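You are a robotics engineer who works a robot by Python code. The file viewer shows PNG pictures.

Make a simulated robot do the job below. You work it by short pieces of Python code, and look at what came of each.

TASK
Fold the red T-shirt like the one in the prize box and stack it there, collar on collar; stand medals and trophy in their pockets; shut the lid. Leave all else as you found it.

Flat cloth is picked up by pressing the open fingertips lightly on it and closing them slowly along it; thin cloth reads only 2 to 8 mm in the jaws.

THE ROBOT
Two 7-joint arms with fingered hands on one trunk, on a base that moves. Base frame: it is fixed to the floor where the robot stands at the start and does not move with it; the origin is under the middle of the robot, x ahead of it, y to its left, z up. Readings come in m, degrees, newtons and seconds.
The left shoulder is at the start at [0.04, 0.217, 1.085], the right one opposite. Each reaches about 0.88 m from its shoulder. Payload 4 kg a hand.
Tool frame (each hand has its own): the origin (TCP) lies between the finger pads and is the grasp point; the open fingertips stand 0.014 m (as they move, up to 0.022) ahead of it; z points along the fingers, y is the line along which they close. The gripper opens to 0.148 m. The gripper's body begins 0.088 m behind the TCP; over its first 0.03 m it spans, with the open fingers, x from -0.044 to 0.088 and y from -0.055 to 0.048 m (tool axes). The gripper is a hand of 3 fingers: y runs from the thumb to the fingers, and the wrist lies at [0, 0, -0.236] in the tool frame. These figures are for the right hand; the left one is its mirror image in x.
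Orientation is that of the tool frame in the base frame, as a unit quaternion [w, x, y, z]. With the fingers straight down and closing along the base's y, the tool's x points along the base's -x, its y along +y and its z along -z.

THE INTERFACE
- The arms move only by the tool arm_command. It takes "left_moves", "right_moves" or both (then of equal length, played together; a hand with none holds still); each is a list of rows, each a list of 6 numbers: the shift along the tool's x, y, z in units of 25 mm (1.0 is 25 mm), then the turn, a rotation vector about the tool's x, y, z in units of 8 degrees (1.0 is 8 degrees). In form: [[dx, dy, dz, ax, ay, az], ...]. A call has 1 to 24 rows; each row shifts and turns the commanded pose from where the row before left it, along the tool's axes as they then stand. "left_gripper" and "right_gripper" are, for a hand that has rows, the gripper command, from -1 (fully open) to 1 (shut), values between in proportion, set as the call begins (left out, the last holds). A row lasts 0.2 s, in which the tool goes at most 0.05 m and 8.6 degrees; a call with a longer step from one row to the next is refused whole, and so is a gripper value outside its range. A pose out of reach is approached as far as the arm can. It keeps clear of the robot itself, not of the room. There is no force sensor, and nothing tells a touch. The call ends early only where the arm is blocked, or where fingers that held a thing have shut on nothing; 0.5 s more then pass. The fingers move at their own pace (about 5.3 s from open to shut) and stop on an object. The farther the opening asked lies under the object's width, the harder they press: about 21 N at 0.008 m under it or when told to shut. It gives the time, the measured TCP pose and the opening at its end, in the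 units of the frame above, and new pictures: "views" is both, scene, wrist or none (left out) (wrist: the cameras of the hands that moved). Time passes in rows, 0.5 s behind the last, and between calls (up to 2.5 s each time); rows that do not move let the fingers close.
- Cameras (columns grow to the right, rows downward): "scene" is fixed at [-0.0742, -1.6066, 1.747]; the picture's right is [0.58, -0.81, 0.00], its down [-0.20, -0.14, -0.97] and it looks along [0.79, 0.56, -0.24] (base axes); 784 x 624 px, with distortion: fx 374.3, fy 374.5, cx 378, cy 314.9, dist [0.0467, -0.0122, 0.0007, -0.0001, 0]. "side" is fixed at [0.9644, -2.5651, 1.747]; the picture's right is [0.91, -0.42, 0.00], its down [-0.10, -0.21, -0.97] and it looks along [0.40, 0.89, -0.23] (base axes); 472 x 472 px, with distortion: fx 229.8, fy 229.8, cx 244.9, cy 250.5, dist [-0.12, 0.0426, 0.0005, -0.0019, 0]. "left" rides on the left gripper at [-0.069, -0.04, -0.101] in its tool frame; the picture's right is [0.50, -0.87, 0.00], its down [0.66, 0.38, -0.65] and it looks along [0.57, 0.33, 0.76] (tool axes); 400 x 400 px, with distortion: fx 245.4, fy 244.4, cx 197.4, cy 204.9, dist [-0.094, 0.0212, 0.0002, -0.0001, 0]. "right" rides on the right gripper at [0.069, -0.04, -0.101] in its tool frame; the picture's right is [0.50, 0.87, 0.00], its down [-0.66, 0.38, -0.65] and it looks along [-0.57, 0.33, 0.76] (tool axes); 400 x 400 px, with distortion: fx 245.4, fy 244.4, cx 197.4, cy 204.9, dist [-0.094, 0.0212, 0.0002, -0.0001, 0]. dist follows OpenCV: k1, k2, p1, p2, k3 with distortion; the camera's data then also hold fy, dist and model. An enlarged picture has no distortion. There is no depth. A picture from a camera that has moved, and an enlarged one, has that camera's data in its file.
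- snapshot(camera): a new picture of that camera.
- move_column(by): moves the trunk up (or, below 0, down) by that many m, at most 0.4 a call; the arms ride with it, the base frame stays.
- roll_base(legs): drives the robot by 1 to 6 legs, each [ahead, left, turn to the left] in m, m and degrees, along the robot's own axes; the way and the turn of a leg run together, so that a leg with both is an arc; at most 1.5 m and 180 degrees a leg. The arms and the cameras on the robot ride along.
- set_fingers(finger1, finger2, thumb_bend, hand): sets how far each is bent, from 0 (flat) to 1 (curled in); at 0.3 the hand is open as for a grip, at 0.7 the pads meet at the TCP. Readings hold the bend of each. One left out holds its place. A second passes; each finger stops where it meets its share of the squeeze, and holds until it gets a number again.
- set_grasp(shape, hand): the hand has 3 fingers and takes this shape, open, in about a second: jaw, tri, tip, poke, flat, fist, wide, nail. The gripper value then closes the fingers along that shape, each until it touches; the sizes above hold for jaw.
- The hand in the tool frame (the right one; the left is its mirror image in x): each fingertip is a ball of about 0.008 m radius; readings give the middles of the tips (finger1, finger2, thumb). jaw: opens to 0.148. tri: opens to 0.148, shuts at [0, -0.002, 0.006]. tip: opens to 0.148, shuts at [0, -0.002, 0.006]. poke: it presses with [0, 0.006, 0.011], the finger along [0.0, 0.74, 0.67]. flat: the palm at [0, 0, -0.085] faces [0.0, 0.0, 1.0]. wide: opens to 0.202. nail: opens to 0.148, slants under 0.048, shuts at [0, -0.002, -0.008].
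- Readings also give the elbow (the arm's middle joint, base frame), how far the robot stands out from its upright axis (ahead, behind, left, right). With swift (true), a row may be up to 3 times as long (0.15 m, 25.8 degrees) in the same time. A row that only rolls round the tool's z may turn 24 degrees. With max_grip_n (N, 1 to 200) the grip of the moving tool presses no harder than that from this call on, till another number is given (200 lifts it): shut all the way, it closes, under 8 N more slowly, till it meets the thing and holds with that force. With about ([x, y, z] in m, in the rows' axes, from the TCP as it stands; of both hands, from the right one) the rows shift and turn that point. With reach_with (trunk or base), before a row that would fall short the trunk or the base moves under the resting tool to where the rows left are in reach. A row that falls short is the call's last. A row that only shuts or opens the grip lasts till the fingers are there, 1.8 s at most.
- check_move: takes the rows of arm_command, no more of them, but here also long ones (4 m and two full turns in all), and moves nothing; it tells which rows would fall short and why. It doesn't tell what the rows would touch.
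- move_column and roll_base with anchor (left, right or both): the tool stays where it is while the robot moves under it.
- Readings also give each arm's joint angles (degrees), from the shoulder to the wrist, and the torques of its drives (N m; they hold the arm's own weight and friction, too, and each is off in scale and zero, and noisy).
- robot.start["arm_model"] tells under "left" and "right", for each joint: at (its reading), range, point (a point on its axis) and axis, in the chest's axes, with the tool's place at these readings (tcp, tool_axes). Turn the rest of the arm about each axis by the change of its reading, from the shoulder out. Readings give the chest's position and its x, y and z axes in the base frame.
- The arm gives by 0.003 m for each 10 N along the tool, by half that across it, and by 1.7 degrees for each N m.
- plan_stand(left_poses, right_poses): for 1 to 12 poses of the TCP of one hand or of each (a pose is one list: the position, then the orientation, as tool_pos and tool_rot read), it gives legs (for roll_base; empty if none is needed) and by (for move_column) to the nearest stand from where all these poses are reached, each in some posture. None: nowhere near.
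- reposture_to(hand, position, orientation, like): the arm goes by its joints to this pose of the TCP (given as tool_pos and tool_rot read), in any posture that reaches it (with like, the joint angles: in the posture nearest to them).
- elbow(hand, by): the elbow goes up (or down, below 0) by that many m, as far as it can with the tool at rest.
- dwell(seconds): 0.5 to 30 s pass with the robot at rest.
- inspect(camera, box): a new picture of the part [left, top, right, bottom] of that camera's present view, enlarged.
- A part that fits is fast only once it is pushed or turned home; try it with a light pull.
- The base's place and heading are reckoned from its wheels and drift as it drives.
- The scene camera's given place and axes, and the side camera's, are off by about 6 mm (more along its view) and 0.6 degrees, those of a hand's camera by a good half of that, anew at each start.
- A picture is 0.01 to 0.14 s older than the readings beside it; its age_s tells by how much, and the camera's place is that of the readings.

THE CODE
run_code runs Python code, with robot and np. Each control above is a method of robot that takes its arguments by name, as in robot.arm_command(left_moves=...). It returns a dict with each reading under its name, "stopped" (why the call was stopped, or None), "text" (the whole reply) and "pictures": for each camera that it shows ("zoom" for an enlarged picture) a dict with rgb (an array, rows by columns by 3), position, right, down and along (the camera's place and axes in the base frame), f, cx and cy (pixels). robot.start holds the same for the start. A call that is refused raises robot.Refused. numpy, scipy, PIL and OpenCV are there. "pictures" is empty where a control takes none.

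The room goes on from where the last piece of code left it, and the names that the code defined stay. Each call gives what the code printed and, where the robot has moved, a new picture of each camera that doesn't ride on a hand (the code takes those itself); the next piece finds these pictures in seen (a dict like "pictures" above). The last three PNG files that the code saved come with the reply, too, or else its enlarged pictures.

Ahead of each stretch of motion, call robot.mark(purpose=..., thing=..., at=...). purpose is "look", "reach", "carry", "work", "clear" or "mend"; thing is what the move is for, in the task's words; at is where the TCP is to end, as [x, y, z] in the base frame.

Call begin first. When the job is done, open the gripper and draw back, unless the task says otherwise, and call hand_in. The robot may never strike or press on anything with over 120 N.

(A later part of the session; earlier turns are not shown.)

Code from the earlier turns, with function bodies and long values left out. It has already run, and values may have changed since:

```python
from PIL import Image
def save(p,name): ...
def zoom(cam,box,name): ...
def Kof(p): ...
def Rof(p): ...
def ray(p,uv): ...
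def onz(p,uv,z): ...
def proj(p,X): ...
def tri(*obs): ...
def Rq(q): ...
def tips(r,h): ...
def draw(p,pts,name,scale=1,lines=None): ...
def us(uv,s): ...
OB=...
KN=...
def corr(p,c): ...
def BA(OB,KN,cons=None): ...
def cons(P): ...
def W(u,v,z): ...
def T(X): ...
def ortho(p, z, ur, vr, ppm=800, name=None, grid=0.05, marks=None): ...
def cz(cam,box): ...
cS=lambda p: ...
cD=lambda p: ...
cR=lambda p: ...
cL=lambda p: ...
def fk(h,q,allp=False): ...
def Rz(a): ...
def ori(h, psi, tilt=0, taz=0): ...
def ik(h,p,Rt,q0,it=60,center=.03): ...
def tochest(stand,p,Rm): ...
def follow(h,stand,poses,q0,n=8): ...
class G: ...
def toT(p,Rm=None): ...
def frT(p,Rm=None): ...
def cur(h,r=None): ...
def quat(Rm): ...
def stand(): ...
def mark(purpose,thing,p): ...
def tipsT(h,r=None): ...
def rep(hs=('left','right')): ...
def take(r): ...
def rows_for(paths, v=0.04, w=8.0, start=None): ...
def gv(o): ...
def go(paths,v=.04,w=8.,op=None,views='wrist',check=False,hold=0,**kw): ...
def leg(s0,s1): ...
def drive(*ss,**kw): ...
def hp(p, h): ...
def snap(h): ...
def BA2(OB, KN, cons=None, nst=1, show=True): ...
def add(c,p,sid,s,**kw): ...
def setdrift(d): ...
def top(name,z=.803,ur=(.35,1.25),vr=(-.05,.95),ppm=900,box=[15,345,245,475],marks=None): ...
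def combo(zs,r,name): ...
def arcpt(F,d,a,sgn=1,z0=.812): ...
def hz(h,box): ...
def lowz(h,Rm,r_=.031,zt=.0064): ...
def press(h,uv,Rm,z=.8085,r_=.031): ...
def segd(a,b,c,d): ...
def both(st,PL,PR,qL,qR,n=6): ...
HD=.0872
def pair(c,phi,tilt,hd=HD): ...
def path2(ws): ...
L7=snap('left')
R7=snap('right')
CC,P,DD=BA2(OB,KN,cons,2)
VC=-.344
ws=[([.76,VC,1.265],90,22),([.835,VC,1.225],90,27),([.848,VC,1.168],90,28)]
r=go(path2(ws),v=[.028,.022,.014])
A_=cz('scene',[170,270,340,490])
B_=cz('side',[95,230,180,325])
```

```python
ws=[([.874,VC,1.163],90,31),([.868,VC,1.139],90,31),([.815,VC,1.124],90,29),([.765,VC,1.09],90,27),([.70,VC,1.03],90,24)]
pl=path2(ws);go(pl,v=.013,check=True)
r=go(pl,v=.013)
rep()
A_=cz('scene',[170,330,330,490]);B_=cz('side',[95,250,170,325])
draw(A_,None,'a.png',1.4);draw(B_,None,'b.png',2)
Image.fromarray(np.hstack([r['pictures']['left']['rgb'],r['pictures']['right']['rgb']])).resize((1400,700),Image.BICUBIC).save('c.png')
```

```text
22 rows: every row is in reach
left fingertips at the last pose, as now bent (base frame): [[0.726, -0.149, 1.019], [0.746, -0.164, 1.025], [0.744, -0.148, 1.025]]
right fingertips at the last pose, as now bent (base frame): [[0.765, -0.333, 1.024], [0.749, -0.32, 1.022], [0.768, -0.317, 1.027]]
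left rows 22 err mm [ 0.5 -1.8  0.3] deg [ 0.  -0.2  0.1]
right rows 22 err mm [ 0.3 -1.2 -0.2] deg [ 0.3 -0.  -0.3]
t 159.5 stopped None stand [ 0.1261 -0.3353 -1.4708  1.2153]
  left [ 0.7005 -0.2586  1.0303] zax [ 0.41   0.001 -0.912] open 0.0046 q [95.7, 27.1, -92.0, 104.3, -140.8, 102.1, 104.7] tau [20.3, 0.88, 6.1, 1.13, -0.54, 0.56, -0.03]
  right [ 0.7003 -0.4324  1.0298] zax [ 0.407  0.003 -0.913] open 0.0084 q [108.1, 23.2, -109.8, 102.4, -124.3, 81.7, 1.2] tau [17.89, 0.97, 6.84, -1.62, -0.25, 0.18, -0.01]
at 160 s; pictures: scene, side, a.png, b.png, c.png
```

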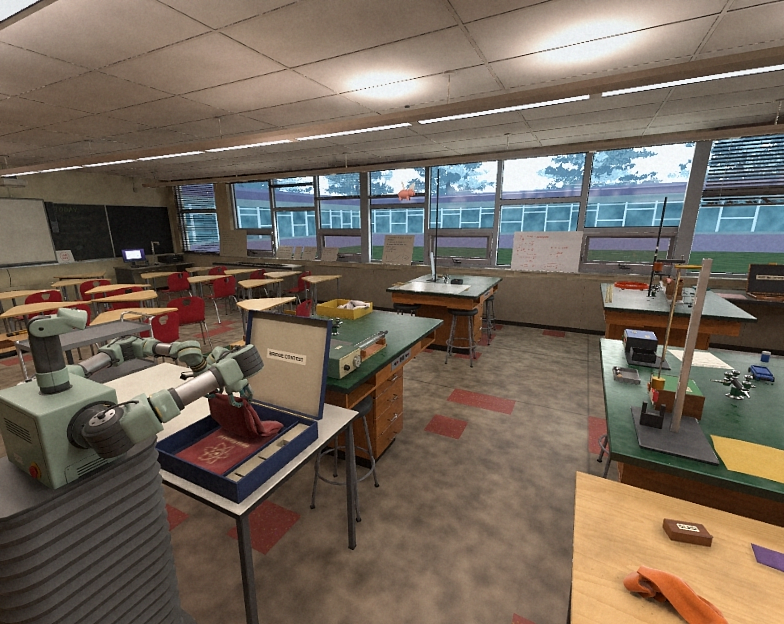

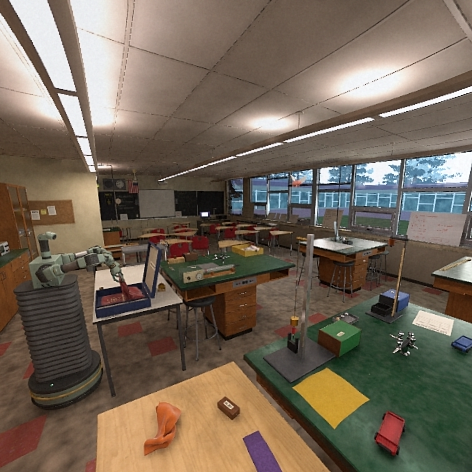

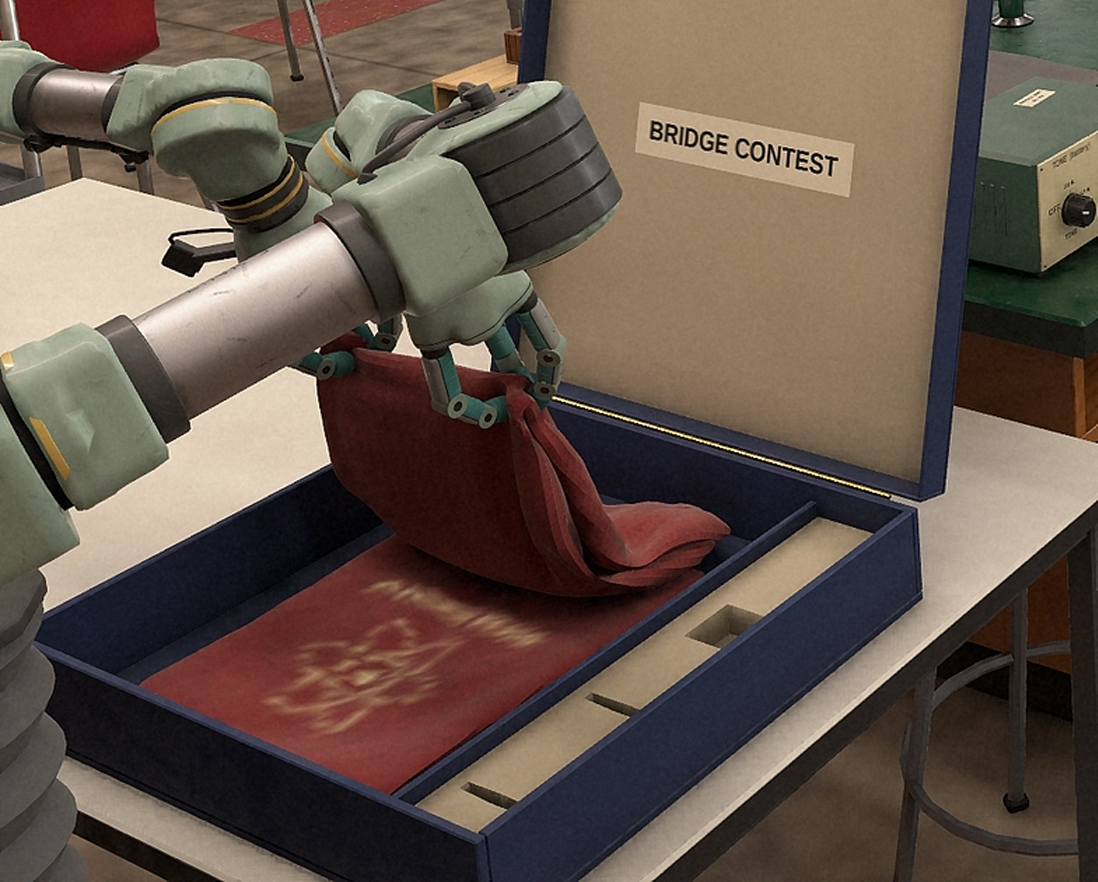

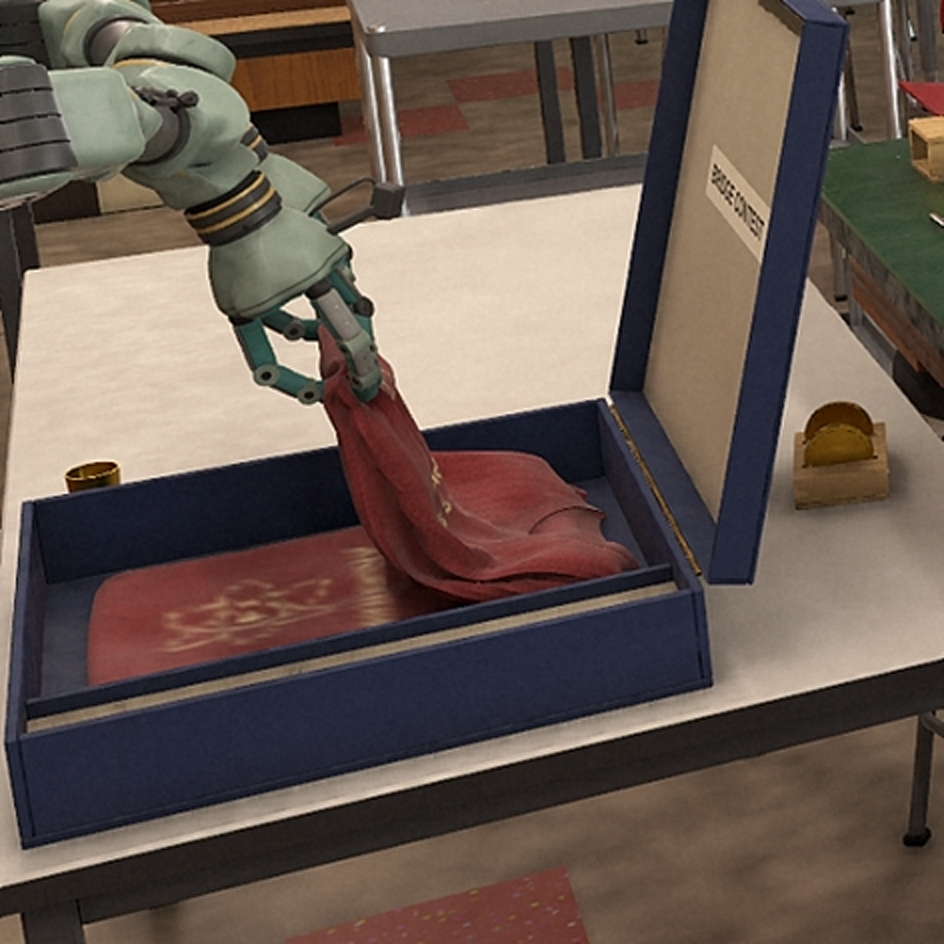

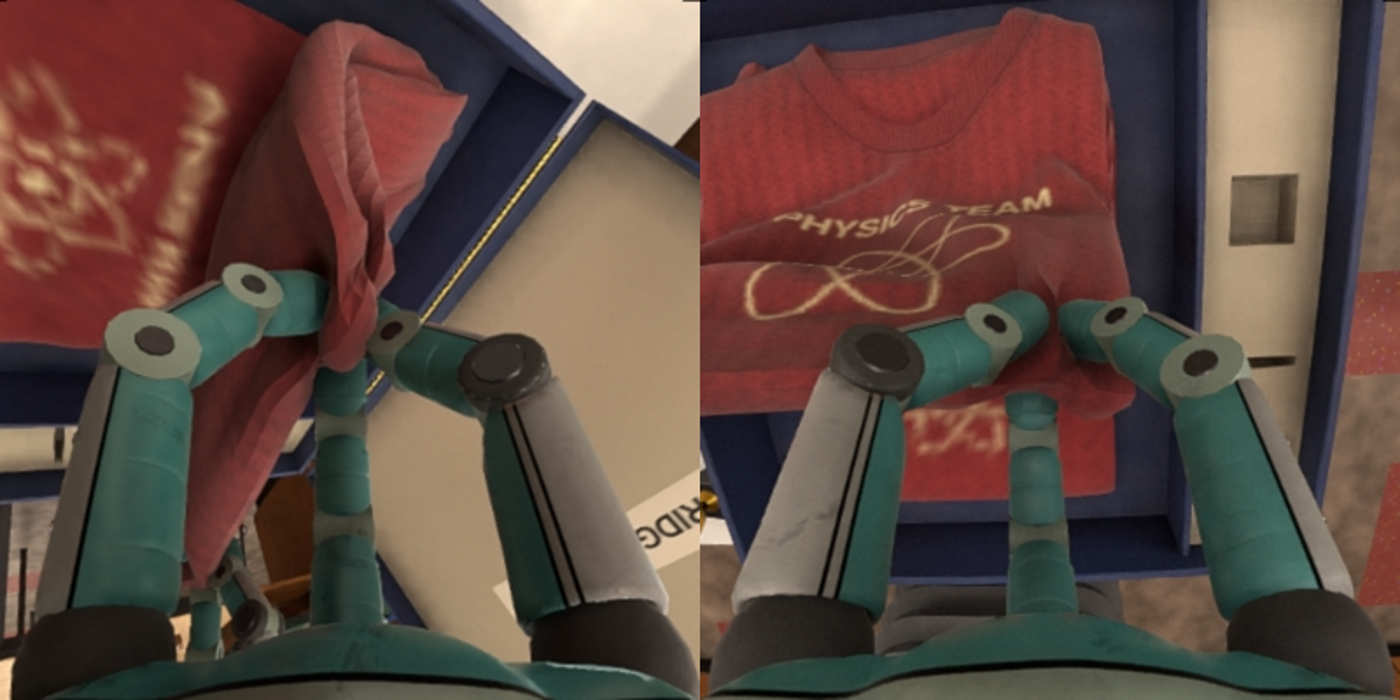

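```python
Rp=hp(r['pictures']['right'],'right')
X,e=tri((Rp,us((112,45),1.75)),(B_,us((586,491),2)));print('collar L',T(X),e)
X,e=tri((Rp,us((312,10),1.75)),(B_,us((634,555),2)),(A_,us((730,530),1.4)));print('collar R',T(X),e)
ortho(Rp,.83,(.65,.95),(-.55,-.15),2000,'a.png')
ortho(hp(r['pictures']['left'],'left'),.83,(.65,.95),(-.55,-.15),2000,'b.png')
```

```text
collar L [ 0.8655 -0.2863  0.849 ] [0.0008, 0.0008]
collar R [ 0.8854 -0.4274  0.8269] [0.0102, 0.0116, 0.0184]
at 160 s; pictures: a.png, b.png
```

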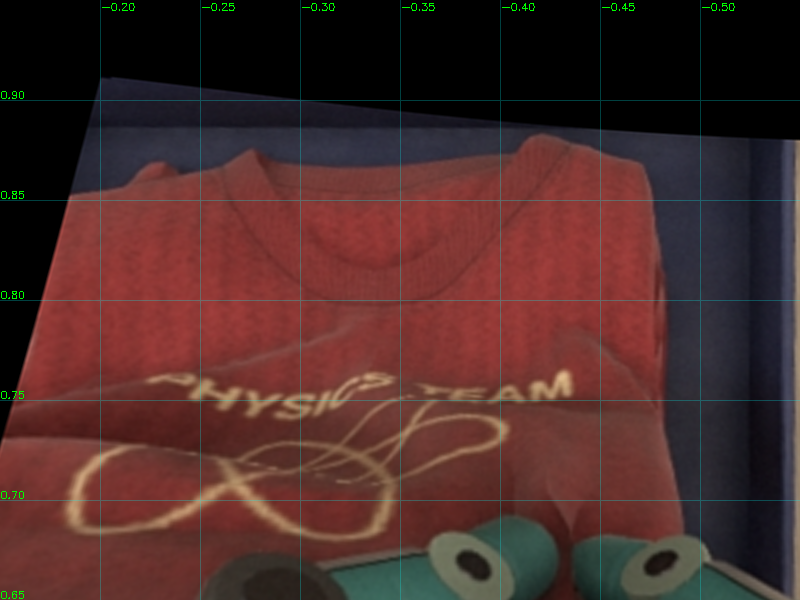

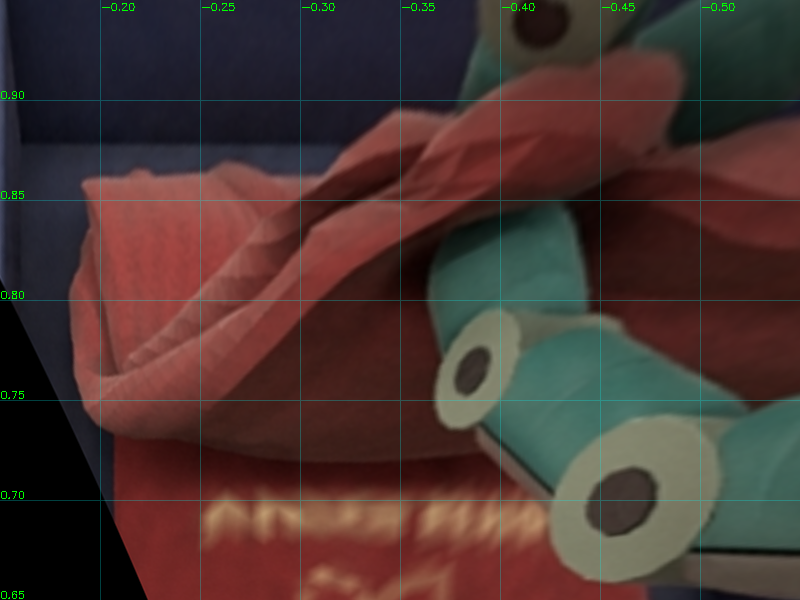

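```python
ws=[([.643,VC,.977],90,18),([.59,VC,.927],90,10),([.543,VC,.88],90,2)]
pl=path2(ws);go(pl,v=.013,check=True)
r=go(pl,v=.013)
rep()
A_=cz('scene',[150,350,320,505]);B_=cz('side',[90,255,165,330])
draw(A_,None,'a.png',1.4);draw(B_,None,'b.png',2)
Image.fromarray(np.hstack([r['pictures']['left']['rgb'],r['pictures']['right']['rgb']])).resize((1400,700),Image.BICUBIC).save('c.png')
```

```text
18 rows: every row is in reach
left fingertips at the last pose, as now bent (base frame): [[0.567, -0.171, 0.875], [0.588, -0.185, 0.873], [0.587, -0.169, 0.873]]
right fingertips at the last pose, as now bent (base frame): [[0.608, -0.354, 0.874], [0.592, -0.341, 0.877], [0.611, -0.338, 0.875]]
left rows 18 err mm [ 0.5 -1.8 -0.6] deg [-0.1 -0.4 -0.1]
right rows 18 err mm [ 0.4 -0.4 -0.7] deg [-0.  -0.1 -0. ]
t 164.0 stopped None stand [ 0.1261 -0.3353 -1.4708  1.2153]
  left [ 0.5435 -0.2586  0.8794] zax [ 0.042 -0.001 -0.999] open 0.0046 q [78.4, 28.9, -94.7, 117.3, -138.9, 103.3, 115.1] tau [18.07, 0.69, 5.46, 2.5, 0.22, 0.69, -0.14]
  right [ 0.5434 -0.4316  0.8793] zax [ 0.036 -0.001 -0.999] open 0.008 q [92.7, 24.3, -113.2, 115.4, -123.5, 81.9, 11.6] tau [16.19, 0.85, 6.62, 0.46, 0.39, 0.38, -0.11]
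at 165 s; pictures: scene, side, a.png, b.png, c.png
```

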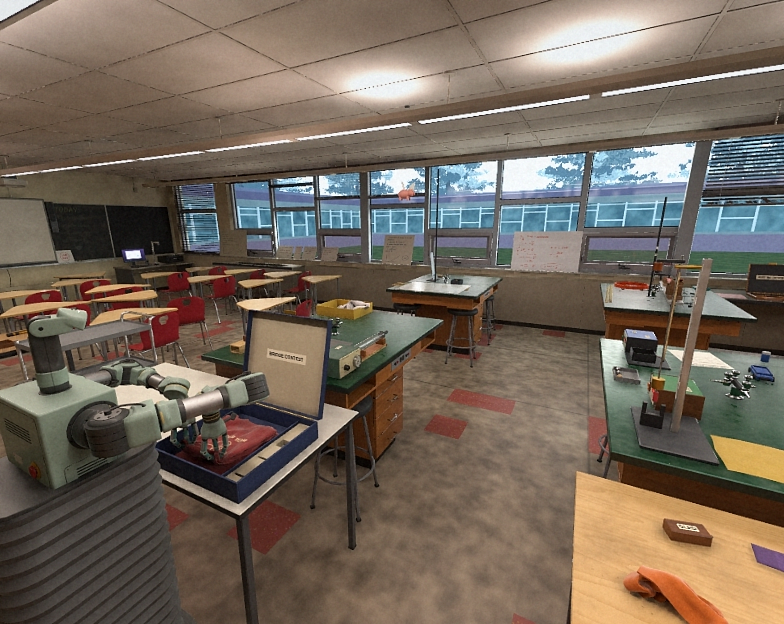

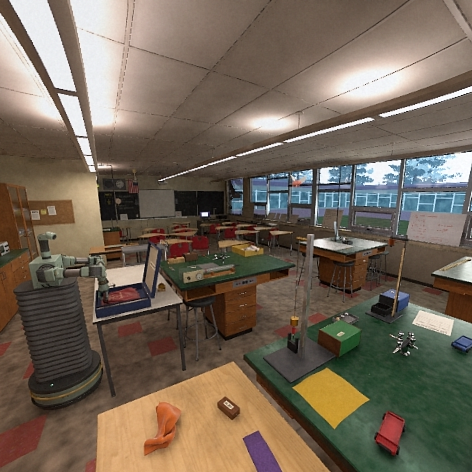

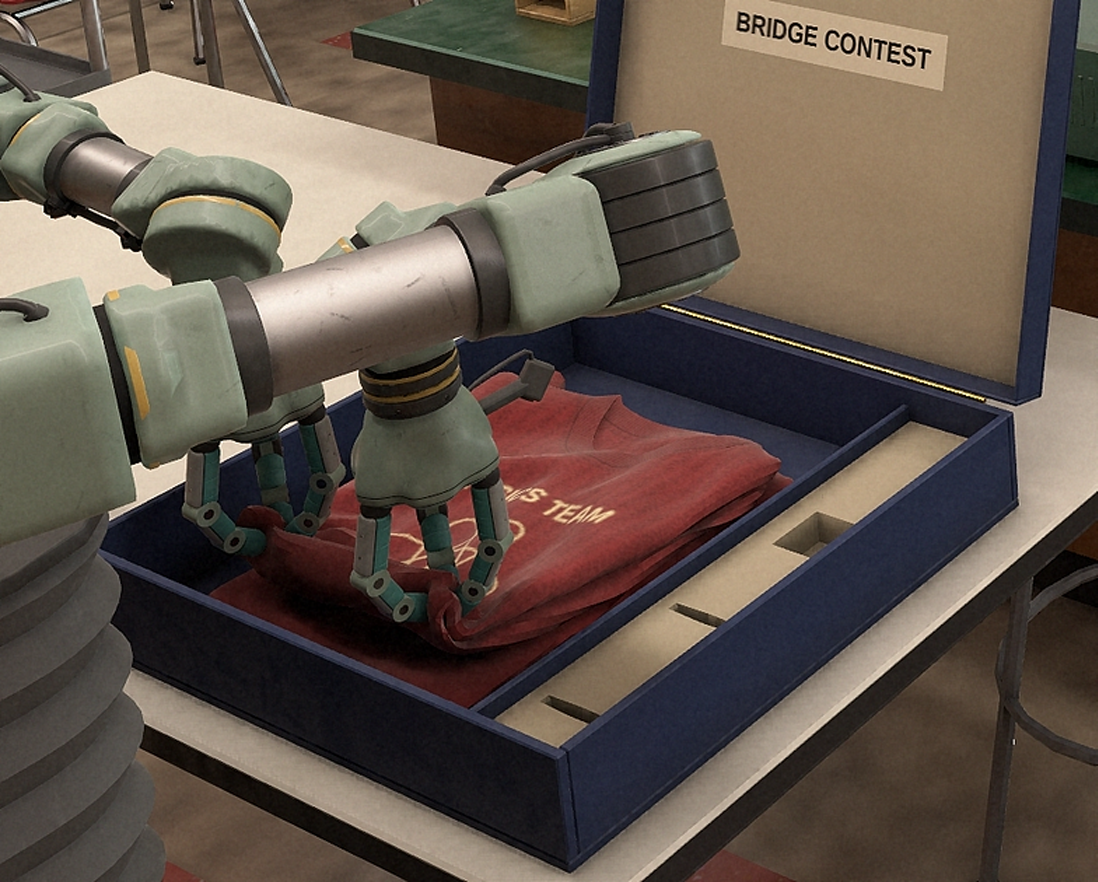

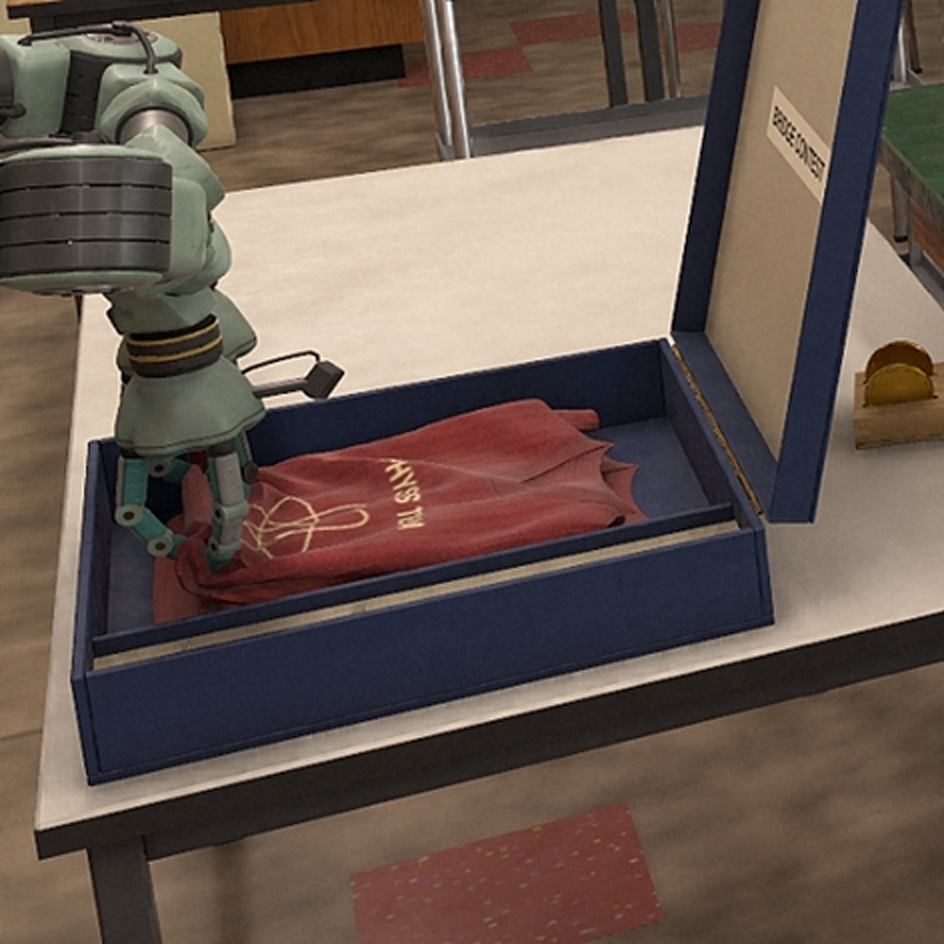

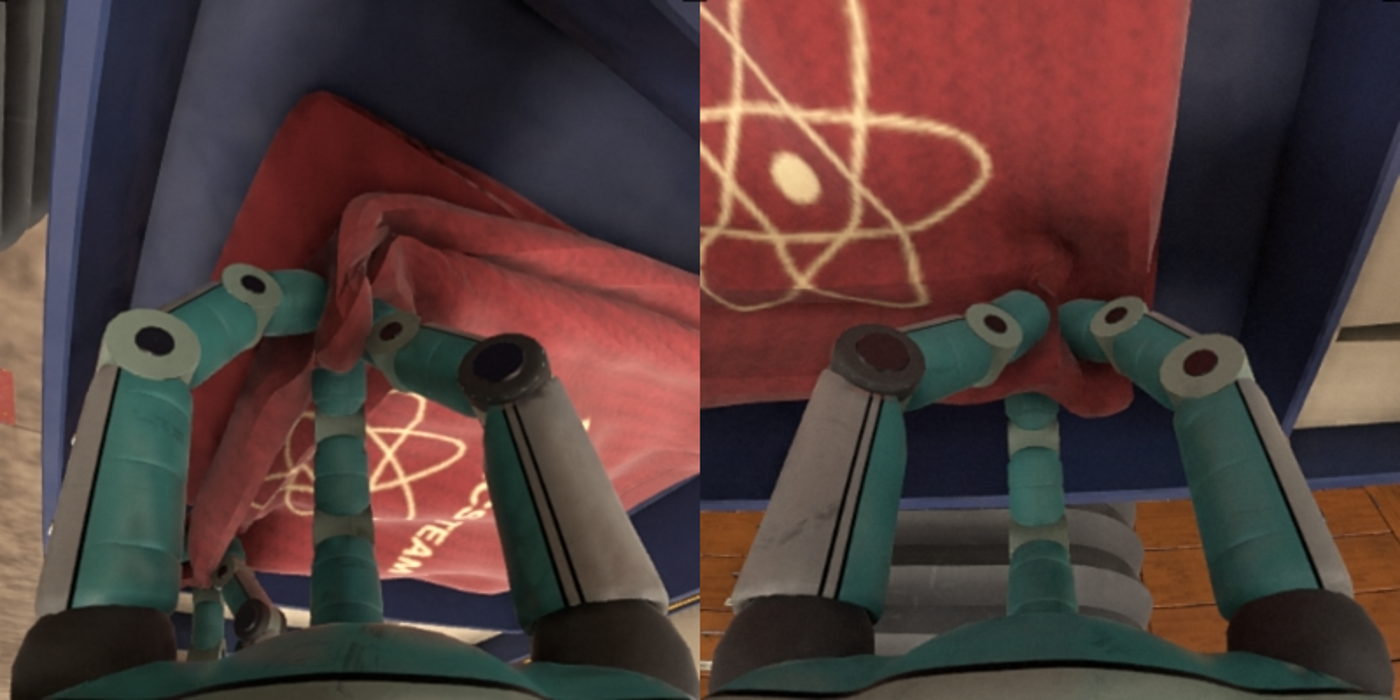

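```python
A_=cz('scene',[215,405,300,470]);B_=cz('side',[120,280,150,310])
draw(A_,None,'a.png',1.4);draw(B_,None,'b.png',2)
```

```text
at 165 s; pictures: a.png, b.png
```

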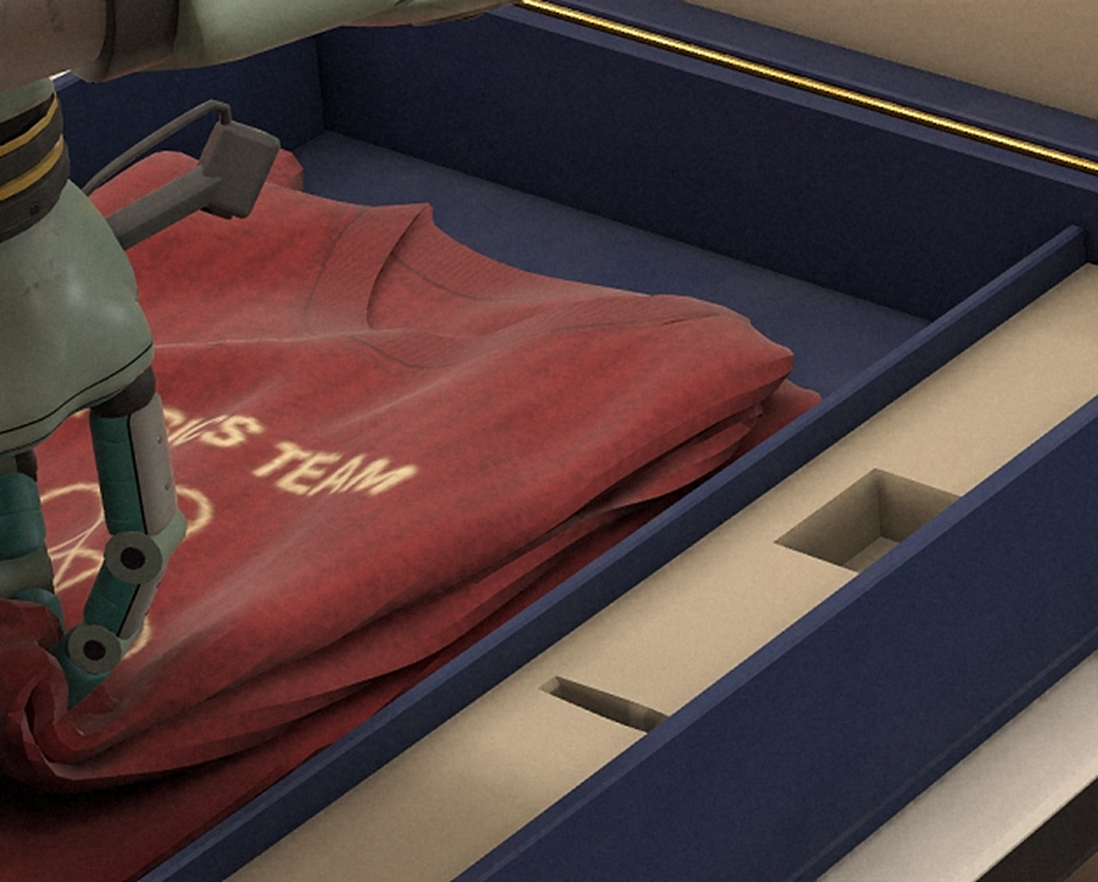

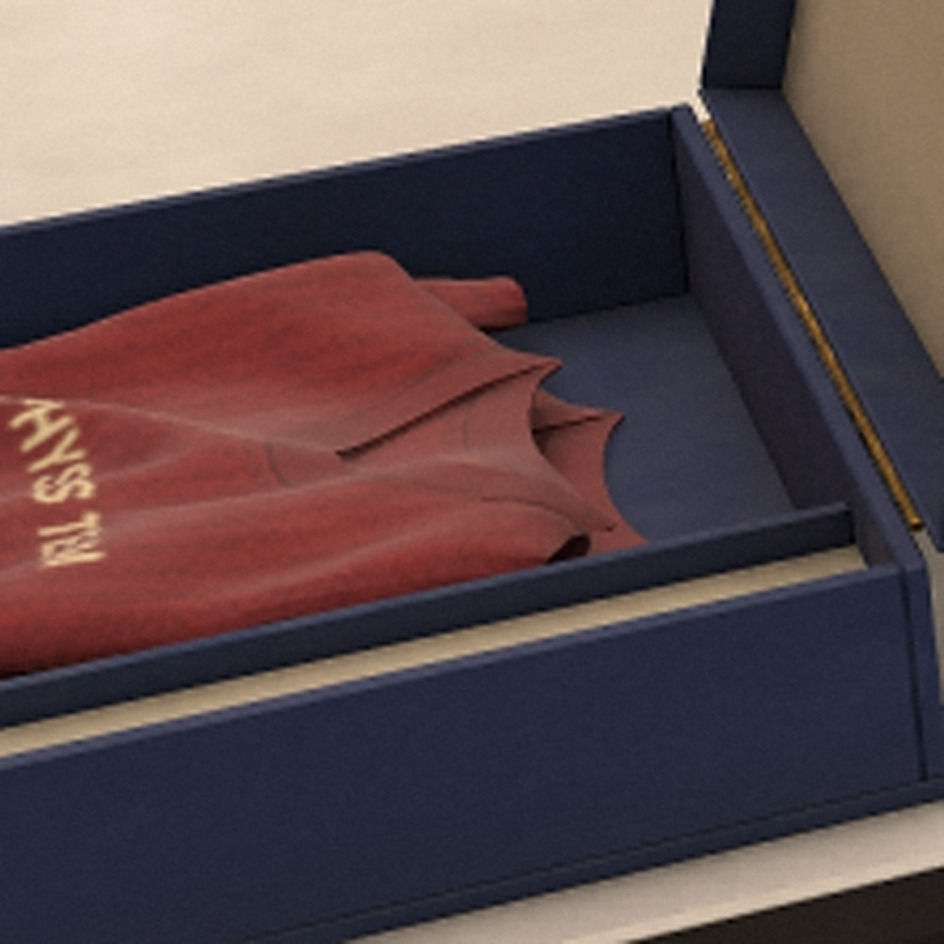

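```python
for n,a,b in [('collarL',(430,204),(562,363)),('shoulderR',(794,355),(588,537)),('collarR?',(750,319),(613,527)),('hemL',(301,165),(522,285)),('shoulderL',(170,152),(375,253)),('M',(413,465),(100,558))]:
    X,e=tri((A_,us(a,1.4)),(B_,us(b,2)));print(n,T(X),e)
print('model collar L',T(onz(B_,us((624,413),2),.81)))
```

```text
collarL [ 0.8378 -0.2786  0.8384] [0.0003, 0.0003]
shoulderR [ 0.8202 -0.4693  0.8441] [0.0042, 0.0042]
collarR? [ 0.8329 -0.4371  0.8371] [0.0004, 0.0004]
hemL [ 0.8319 -0.2202  0.846 ] [0.0029, 0.0029]
shoulderL [ 0.7874 -0.206   0.8663] [0.0001, 0.0001]
M [ 0.6821 -0.4383  0.8643] [0.0011, 0.0011]
model collar L [ 0.8572 -0.2669  0.81  ]
at 165 s; pictures: none, as the robot has not moved
```

```python
ws=[([.552,VC+.002,.866],90,12),([.558,VC+.003,.856],90,20)]
pl=path2(ws);go(pl,v=.008,w=4,check=True)
r=go(pl,v=.008,w=4,views='none')
draw(cz('side',[95,275,150,320]),None,'c.png',2)
mark('clear','folded red T-shirt',[.55,VC+HD,.98])
r=go(path2([ws[-1]]),op={'left':.036,'right':.036},hold=5,views='none')
r=go(path2([([.545,VC+.003,.895],90,18),([.56,VC+.003,.99],90,5,.10)]),v=[.012,.028])
rep()
A_=cz('scene',[150,380,320,505]);draw(A_,None,'a.png',1.4)
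Image.fromarray(np.hstack([r['pictures']['left']['rgb'],r['pictures']['right']['rgb']])).resize((1400,700),Image.BICUBIC).save('b.png')
```

```text
5 rows: every row is in reach
left fingertips at the last pose, as now bent (base frame): [[0.585, -0.166, 0.845], [0.605, -0.18, 0.85], [0.603, -0.164, 0.851]]
right fingertips at the last pose, as now bent (base frame): [[0.624, -0.349, 0.85], [0.608, -0.336, 0.848], [0.627, -0.333, 0.852]]
left rows 5 err mm [-0.9 -2.6  1.1] deg [-0.1  0.2 -0.2]
right rows 5 err mm [-0.4 -0.2  1.8] deg [ 0.2  0.1 -0. ]
left rows 6 err mm [ 1.2 -0.8 -0.8] deg [ 0.1  0.2 -0.1]
right rows 6 err mm [0.3 0.9 0. ] deg [ 0.1  0.2 -0.2]
left rows 8 err mm [ 1.6 -0.2 -1.1] deg [-0.2 -0.1  0.1]
right rows 8 err mm [ 0.1  0.5 -0.5] deg [-0.1 -0.1 -0.1]
t 172.8 stopped None stand [ 0.126  -0.3353 -1.4708  1.2147]
  left [ 0.5616 -0.2412  0.9889] zax [ 0.088 -0.003 -0.996] open 0.0353 q [91.0, 32.1, -89.1, 119.9, -129.6, 110.3, 110.2] tau [19.56, -0.36, 6.45, 1.5, -0.02, 0.39, -0.11]
  right [ 0.5601 -0.4405  0.9895] zax [ 0.089 -0.001 -0.996] open 0.0378 q [105.6, 27.3, -107.8, 118.0, -113.8, 88.3, 5.2] tau [16.64, -1.32, 7.12, -0.92, 0.14, -0.09, -0.01]
at 173 s; pictures: scene, side, c.png, a.png, b.png
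```

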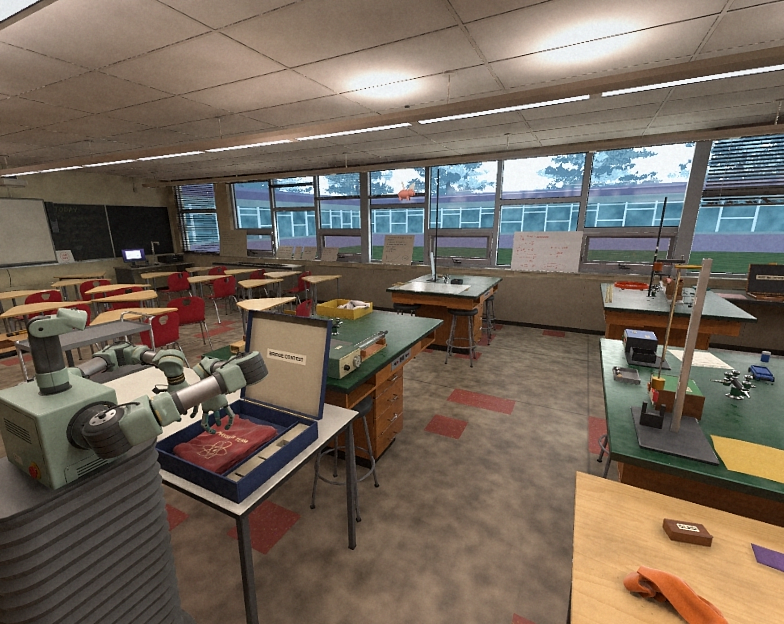

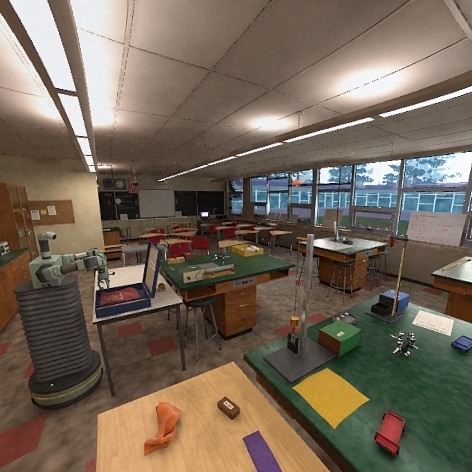

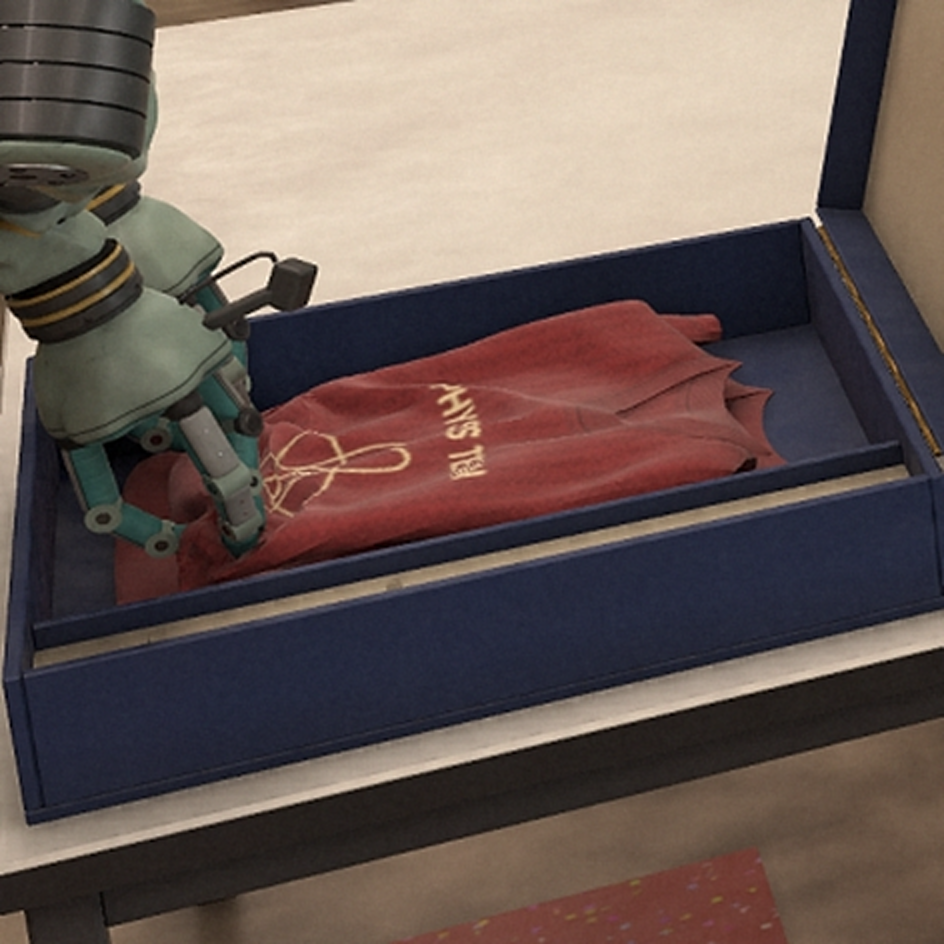

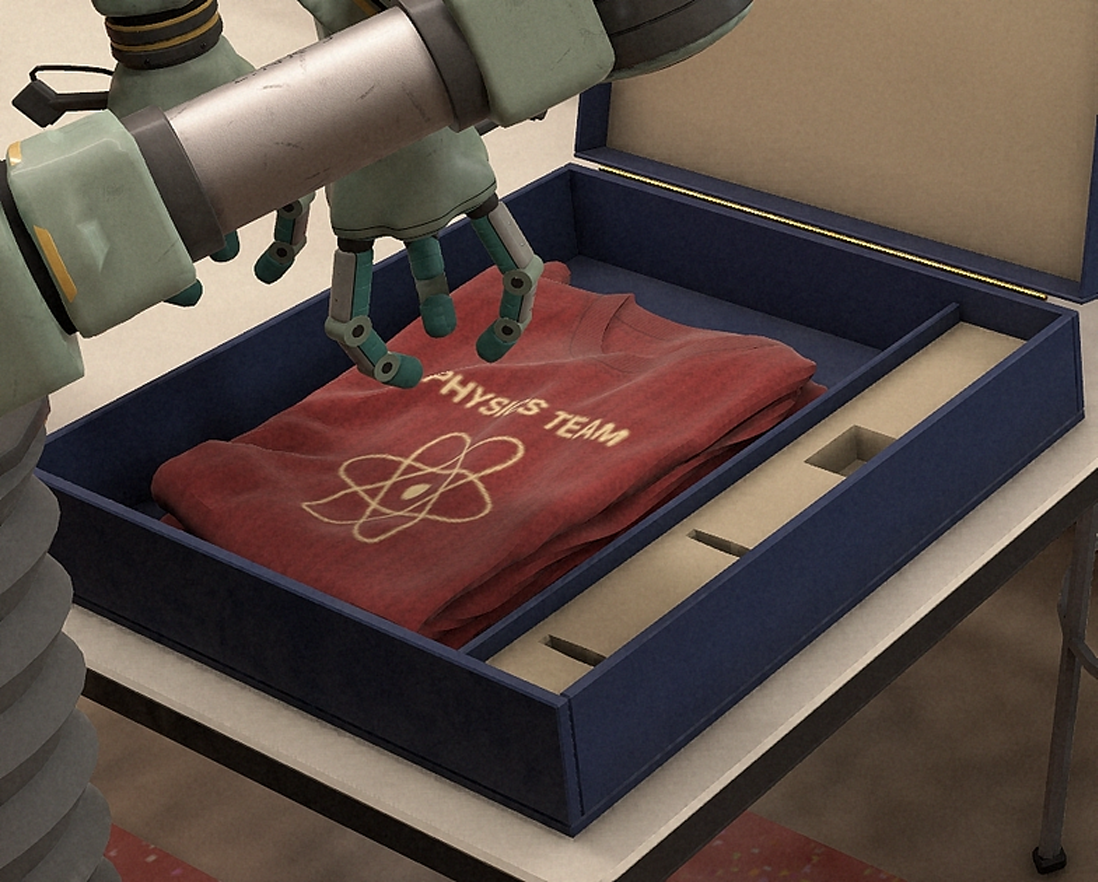

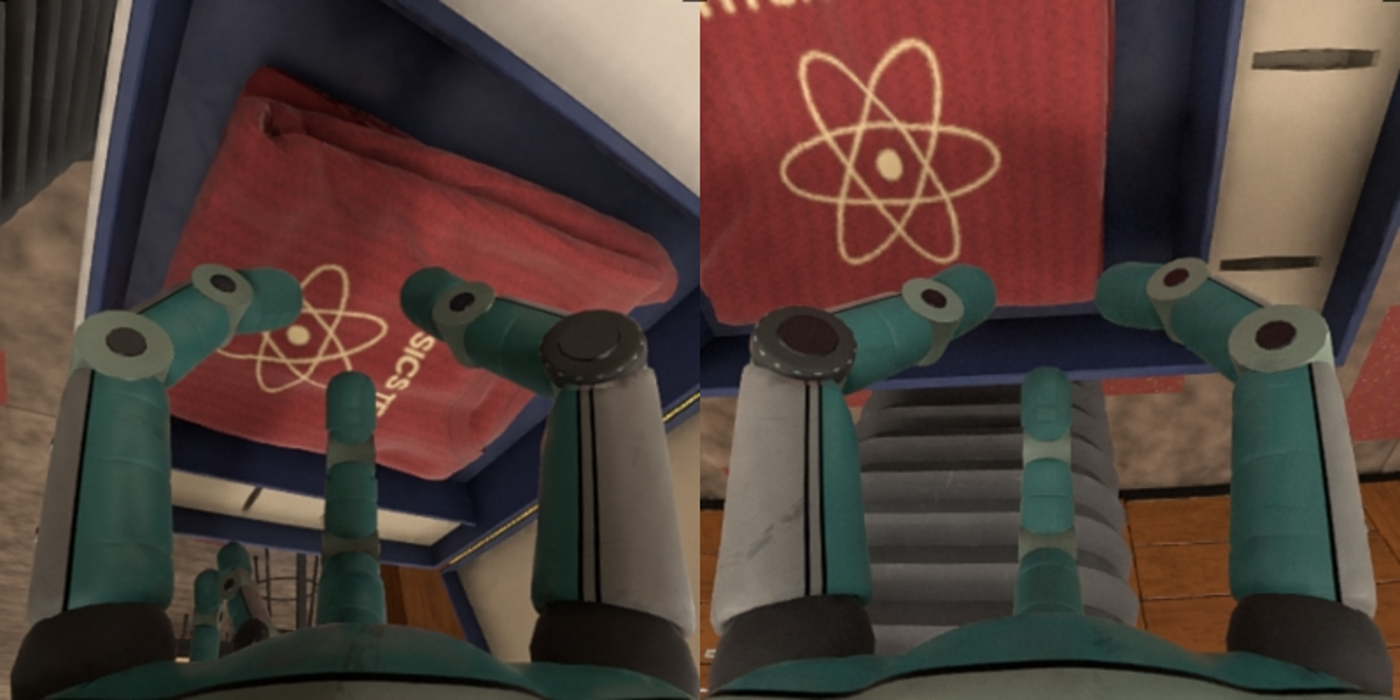

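```python
Lp=hp(r['pictures']['left'],'left');Rp=hp(r['pictures']['right'],'right')
B_=cz('side',[95,275,150,320]);draw(B_,None,'c.png',2)
X,e=tri((A_,us((416,491),1.4)),(Lp,us((297,335),1.75)),(Rp,us((189,164),1.75)));print('atom centre',T(X),e)
ortho(Lp,.845,(.44,.92),(-.56,-.13),1800,'a.png')
ortho(A_,.845,(.44,.92),(-.56,-.13),1800,'b.png')
```

```text
atom centre [ 0.5911 -0.3559  0.8455] [0.0007, 0.0007, 0.0012]
at 173 s; pictures: c.png, a.png, b.png
```

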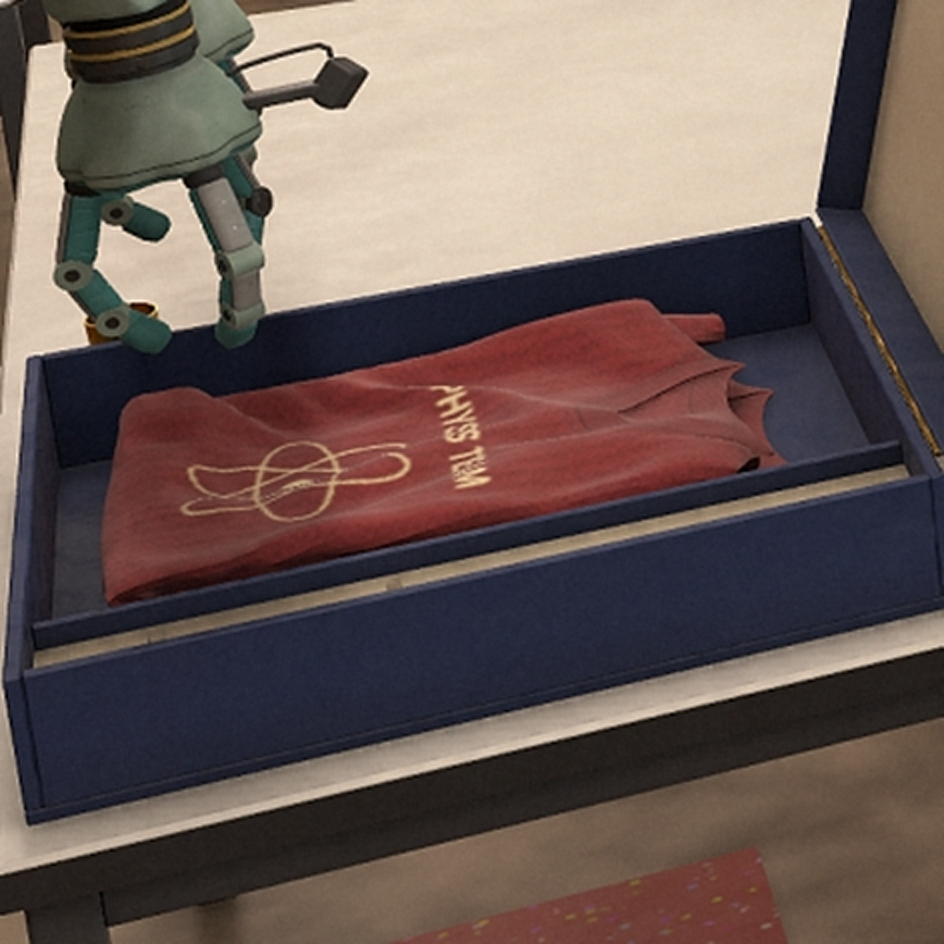

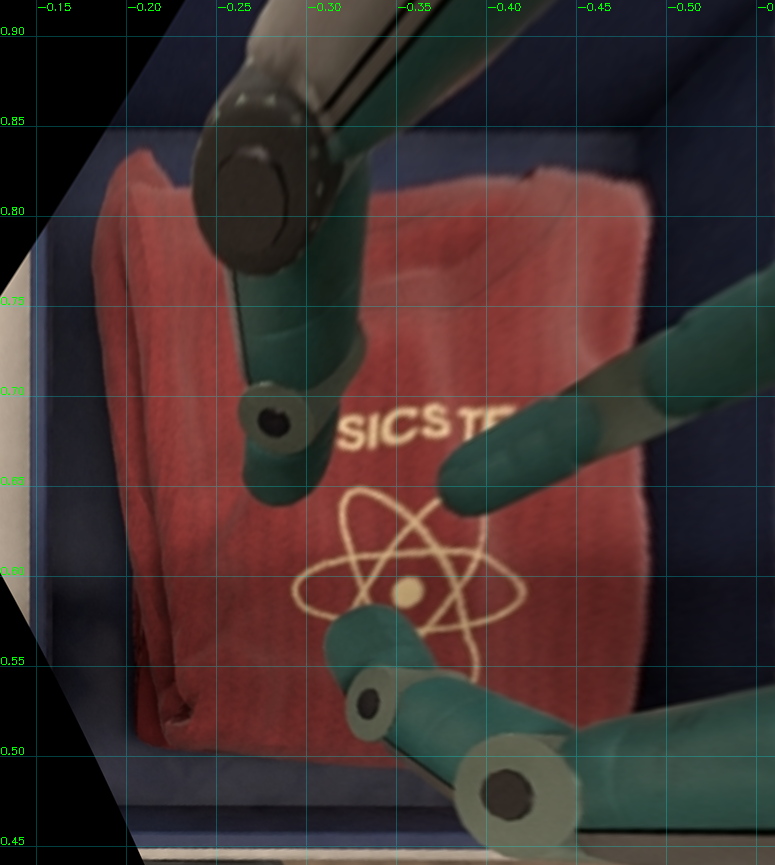

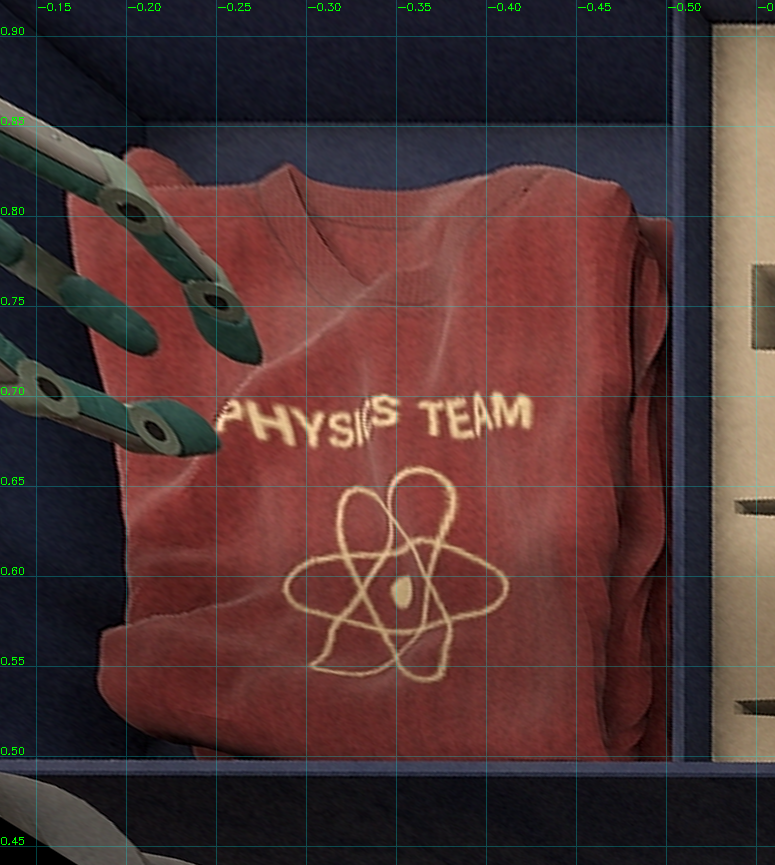

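```python
R8=r['pictures']['right'];L8=r['pictures']['left']
zR8=robot.inspect(camera='right',box=[270,0,400,180])['pictures']['zoom']
draw(zR8,None,'c.png',2.4)
cup=T(P['cup']);print(cup)
mark('reach','trophy',[cup[0],cup[1],.873])
pl={'left':[([cup[0],cup[1],.95],ori('left',-30))]}
go(pl,check=True)
r=go(pl,v=.03,op={'left':.066});rep(['left'])
L9=r['pictures']['left']
zL9=robot.inspect(camera='left',box=[120,40,280,200])['pictures']['zoom']
draw(hp(zL9,'left'),np.array([P['cup']]),'a.png',2.4)
draw(L9,None,'b.png',2)
```

```text
[ 0.5082 -0.0824  0.8757]
5 rows: every row is in reach
left fingertips at the last pose, as now bent (base frame): [[0.506, -0.021, 0.943], [0.551, -0.015, 0.943], [0.523, 0.02, 0.943]]
left rows 6 err mm [ 1.1  0.2 -1.2] deg [0.  0.1 0.1]
t 174.8 stopped None stand [ 0.1261 -0.3353 -1.4708  1.2149]
  left [ 0.5093 -0.0822  0.9488] zax [-0.002  0.    -1.   ] open 0.0655 q [83.0, 59.7, -87.3, 129.9, -130.1, 109.0, 126.7] tau [15.29, 0.74, 5.85, 2.22, 0.04, 0.24, -0.11]
at 175 s; pictures: scene, side, c.png, a.png, b.png
```

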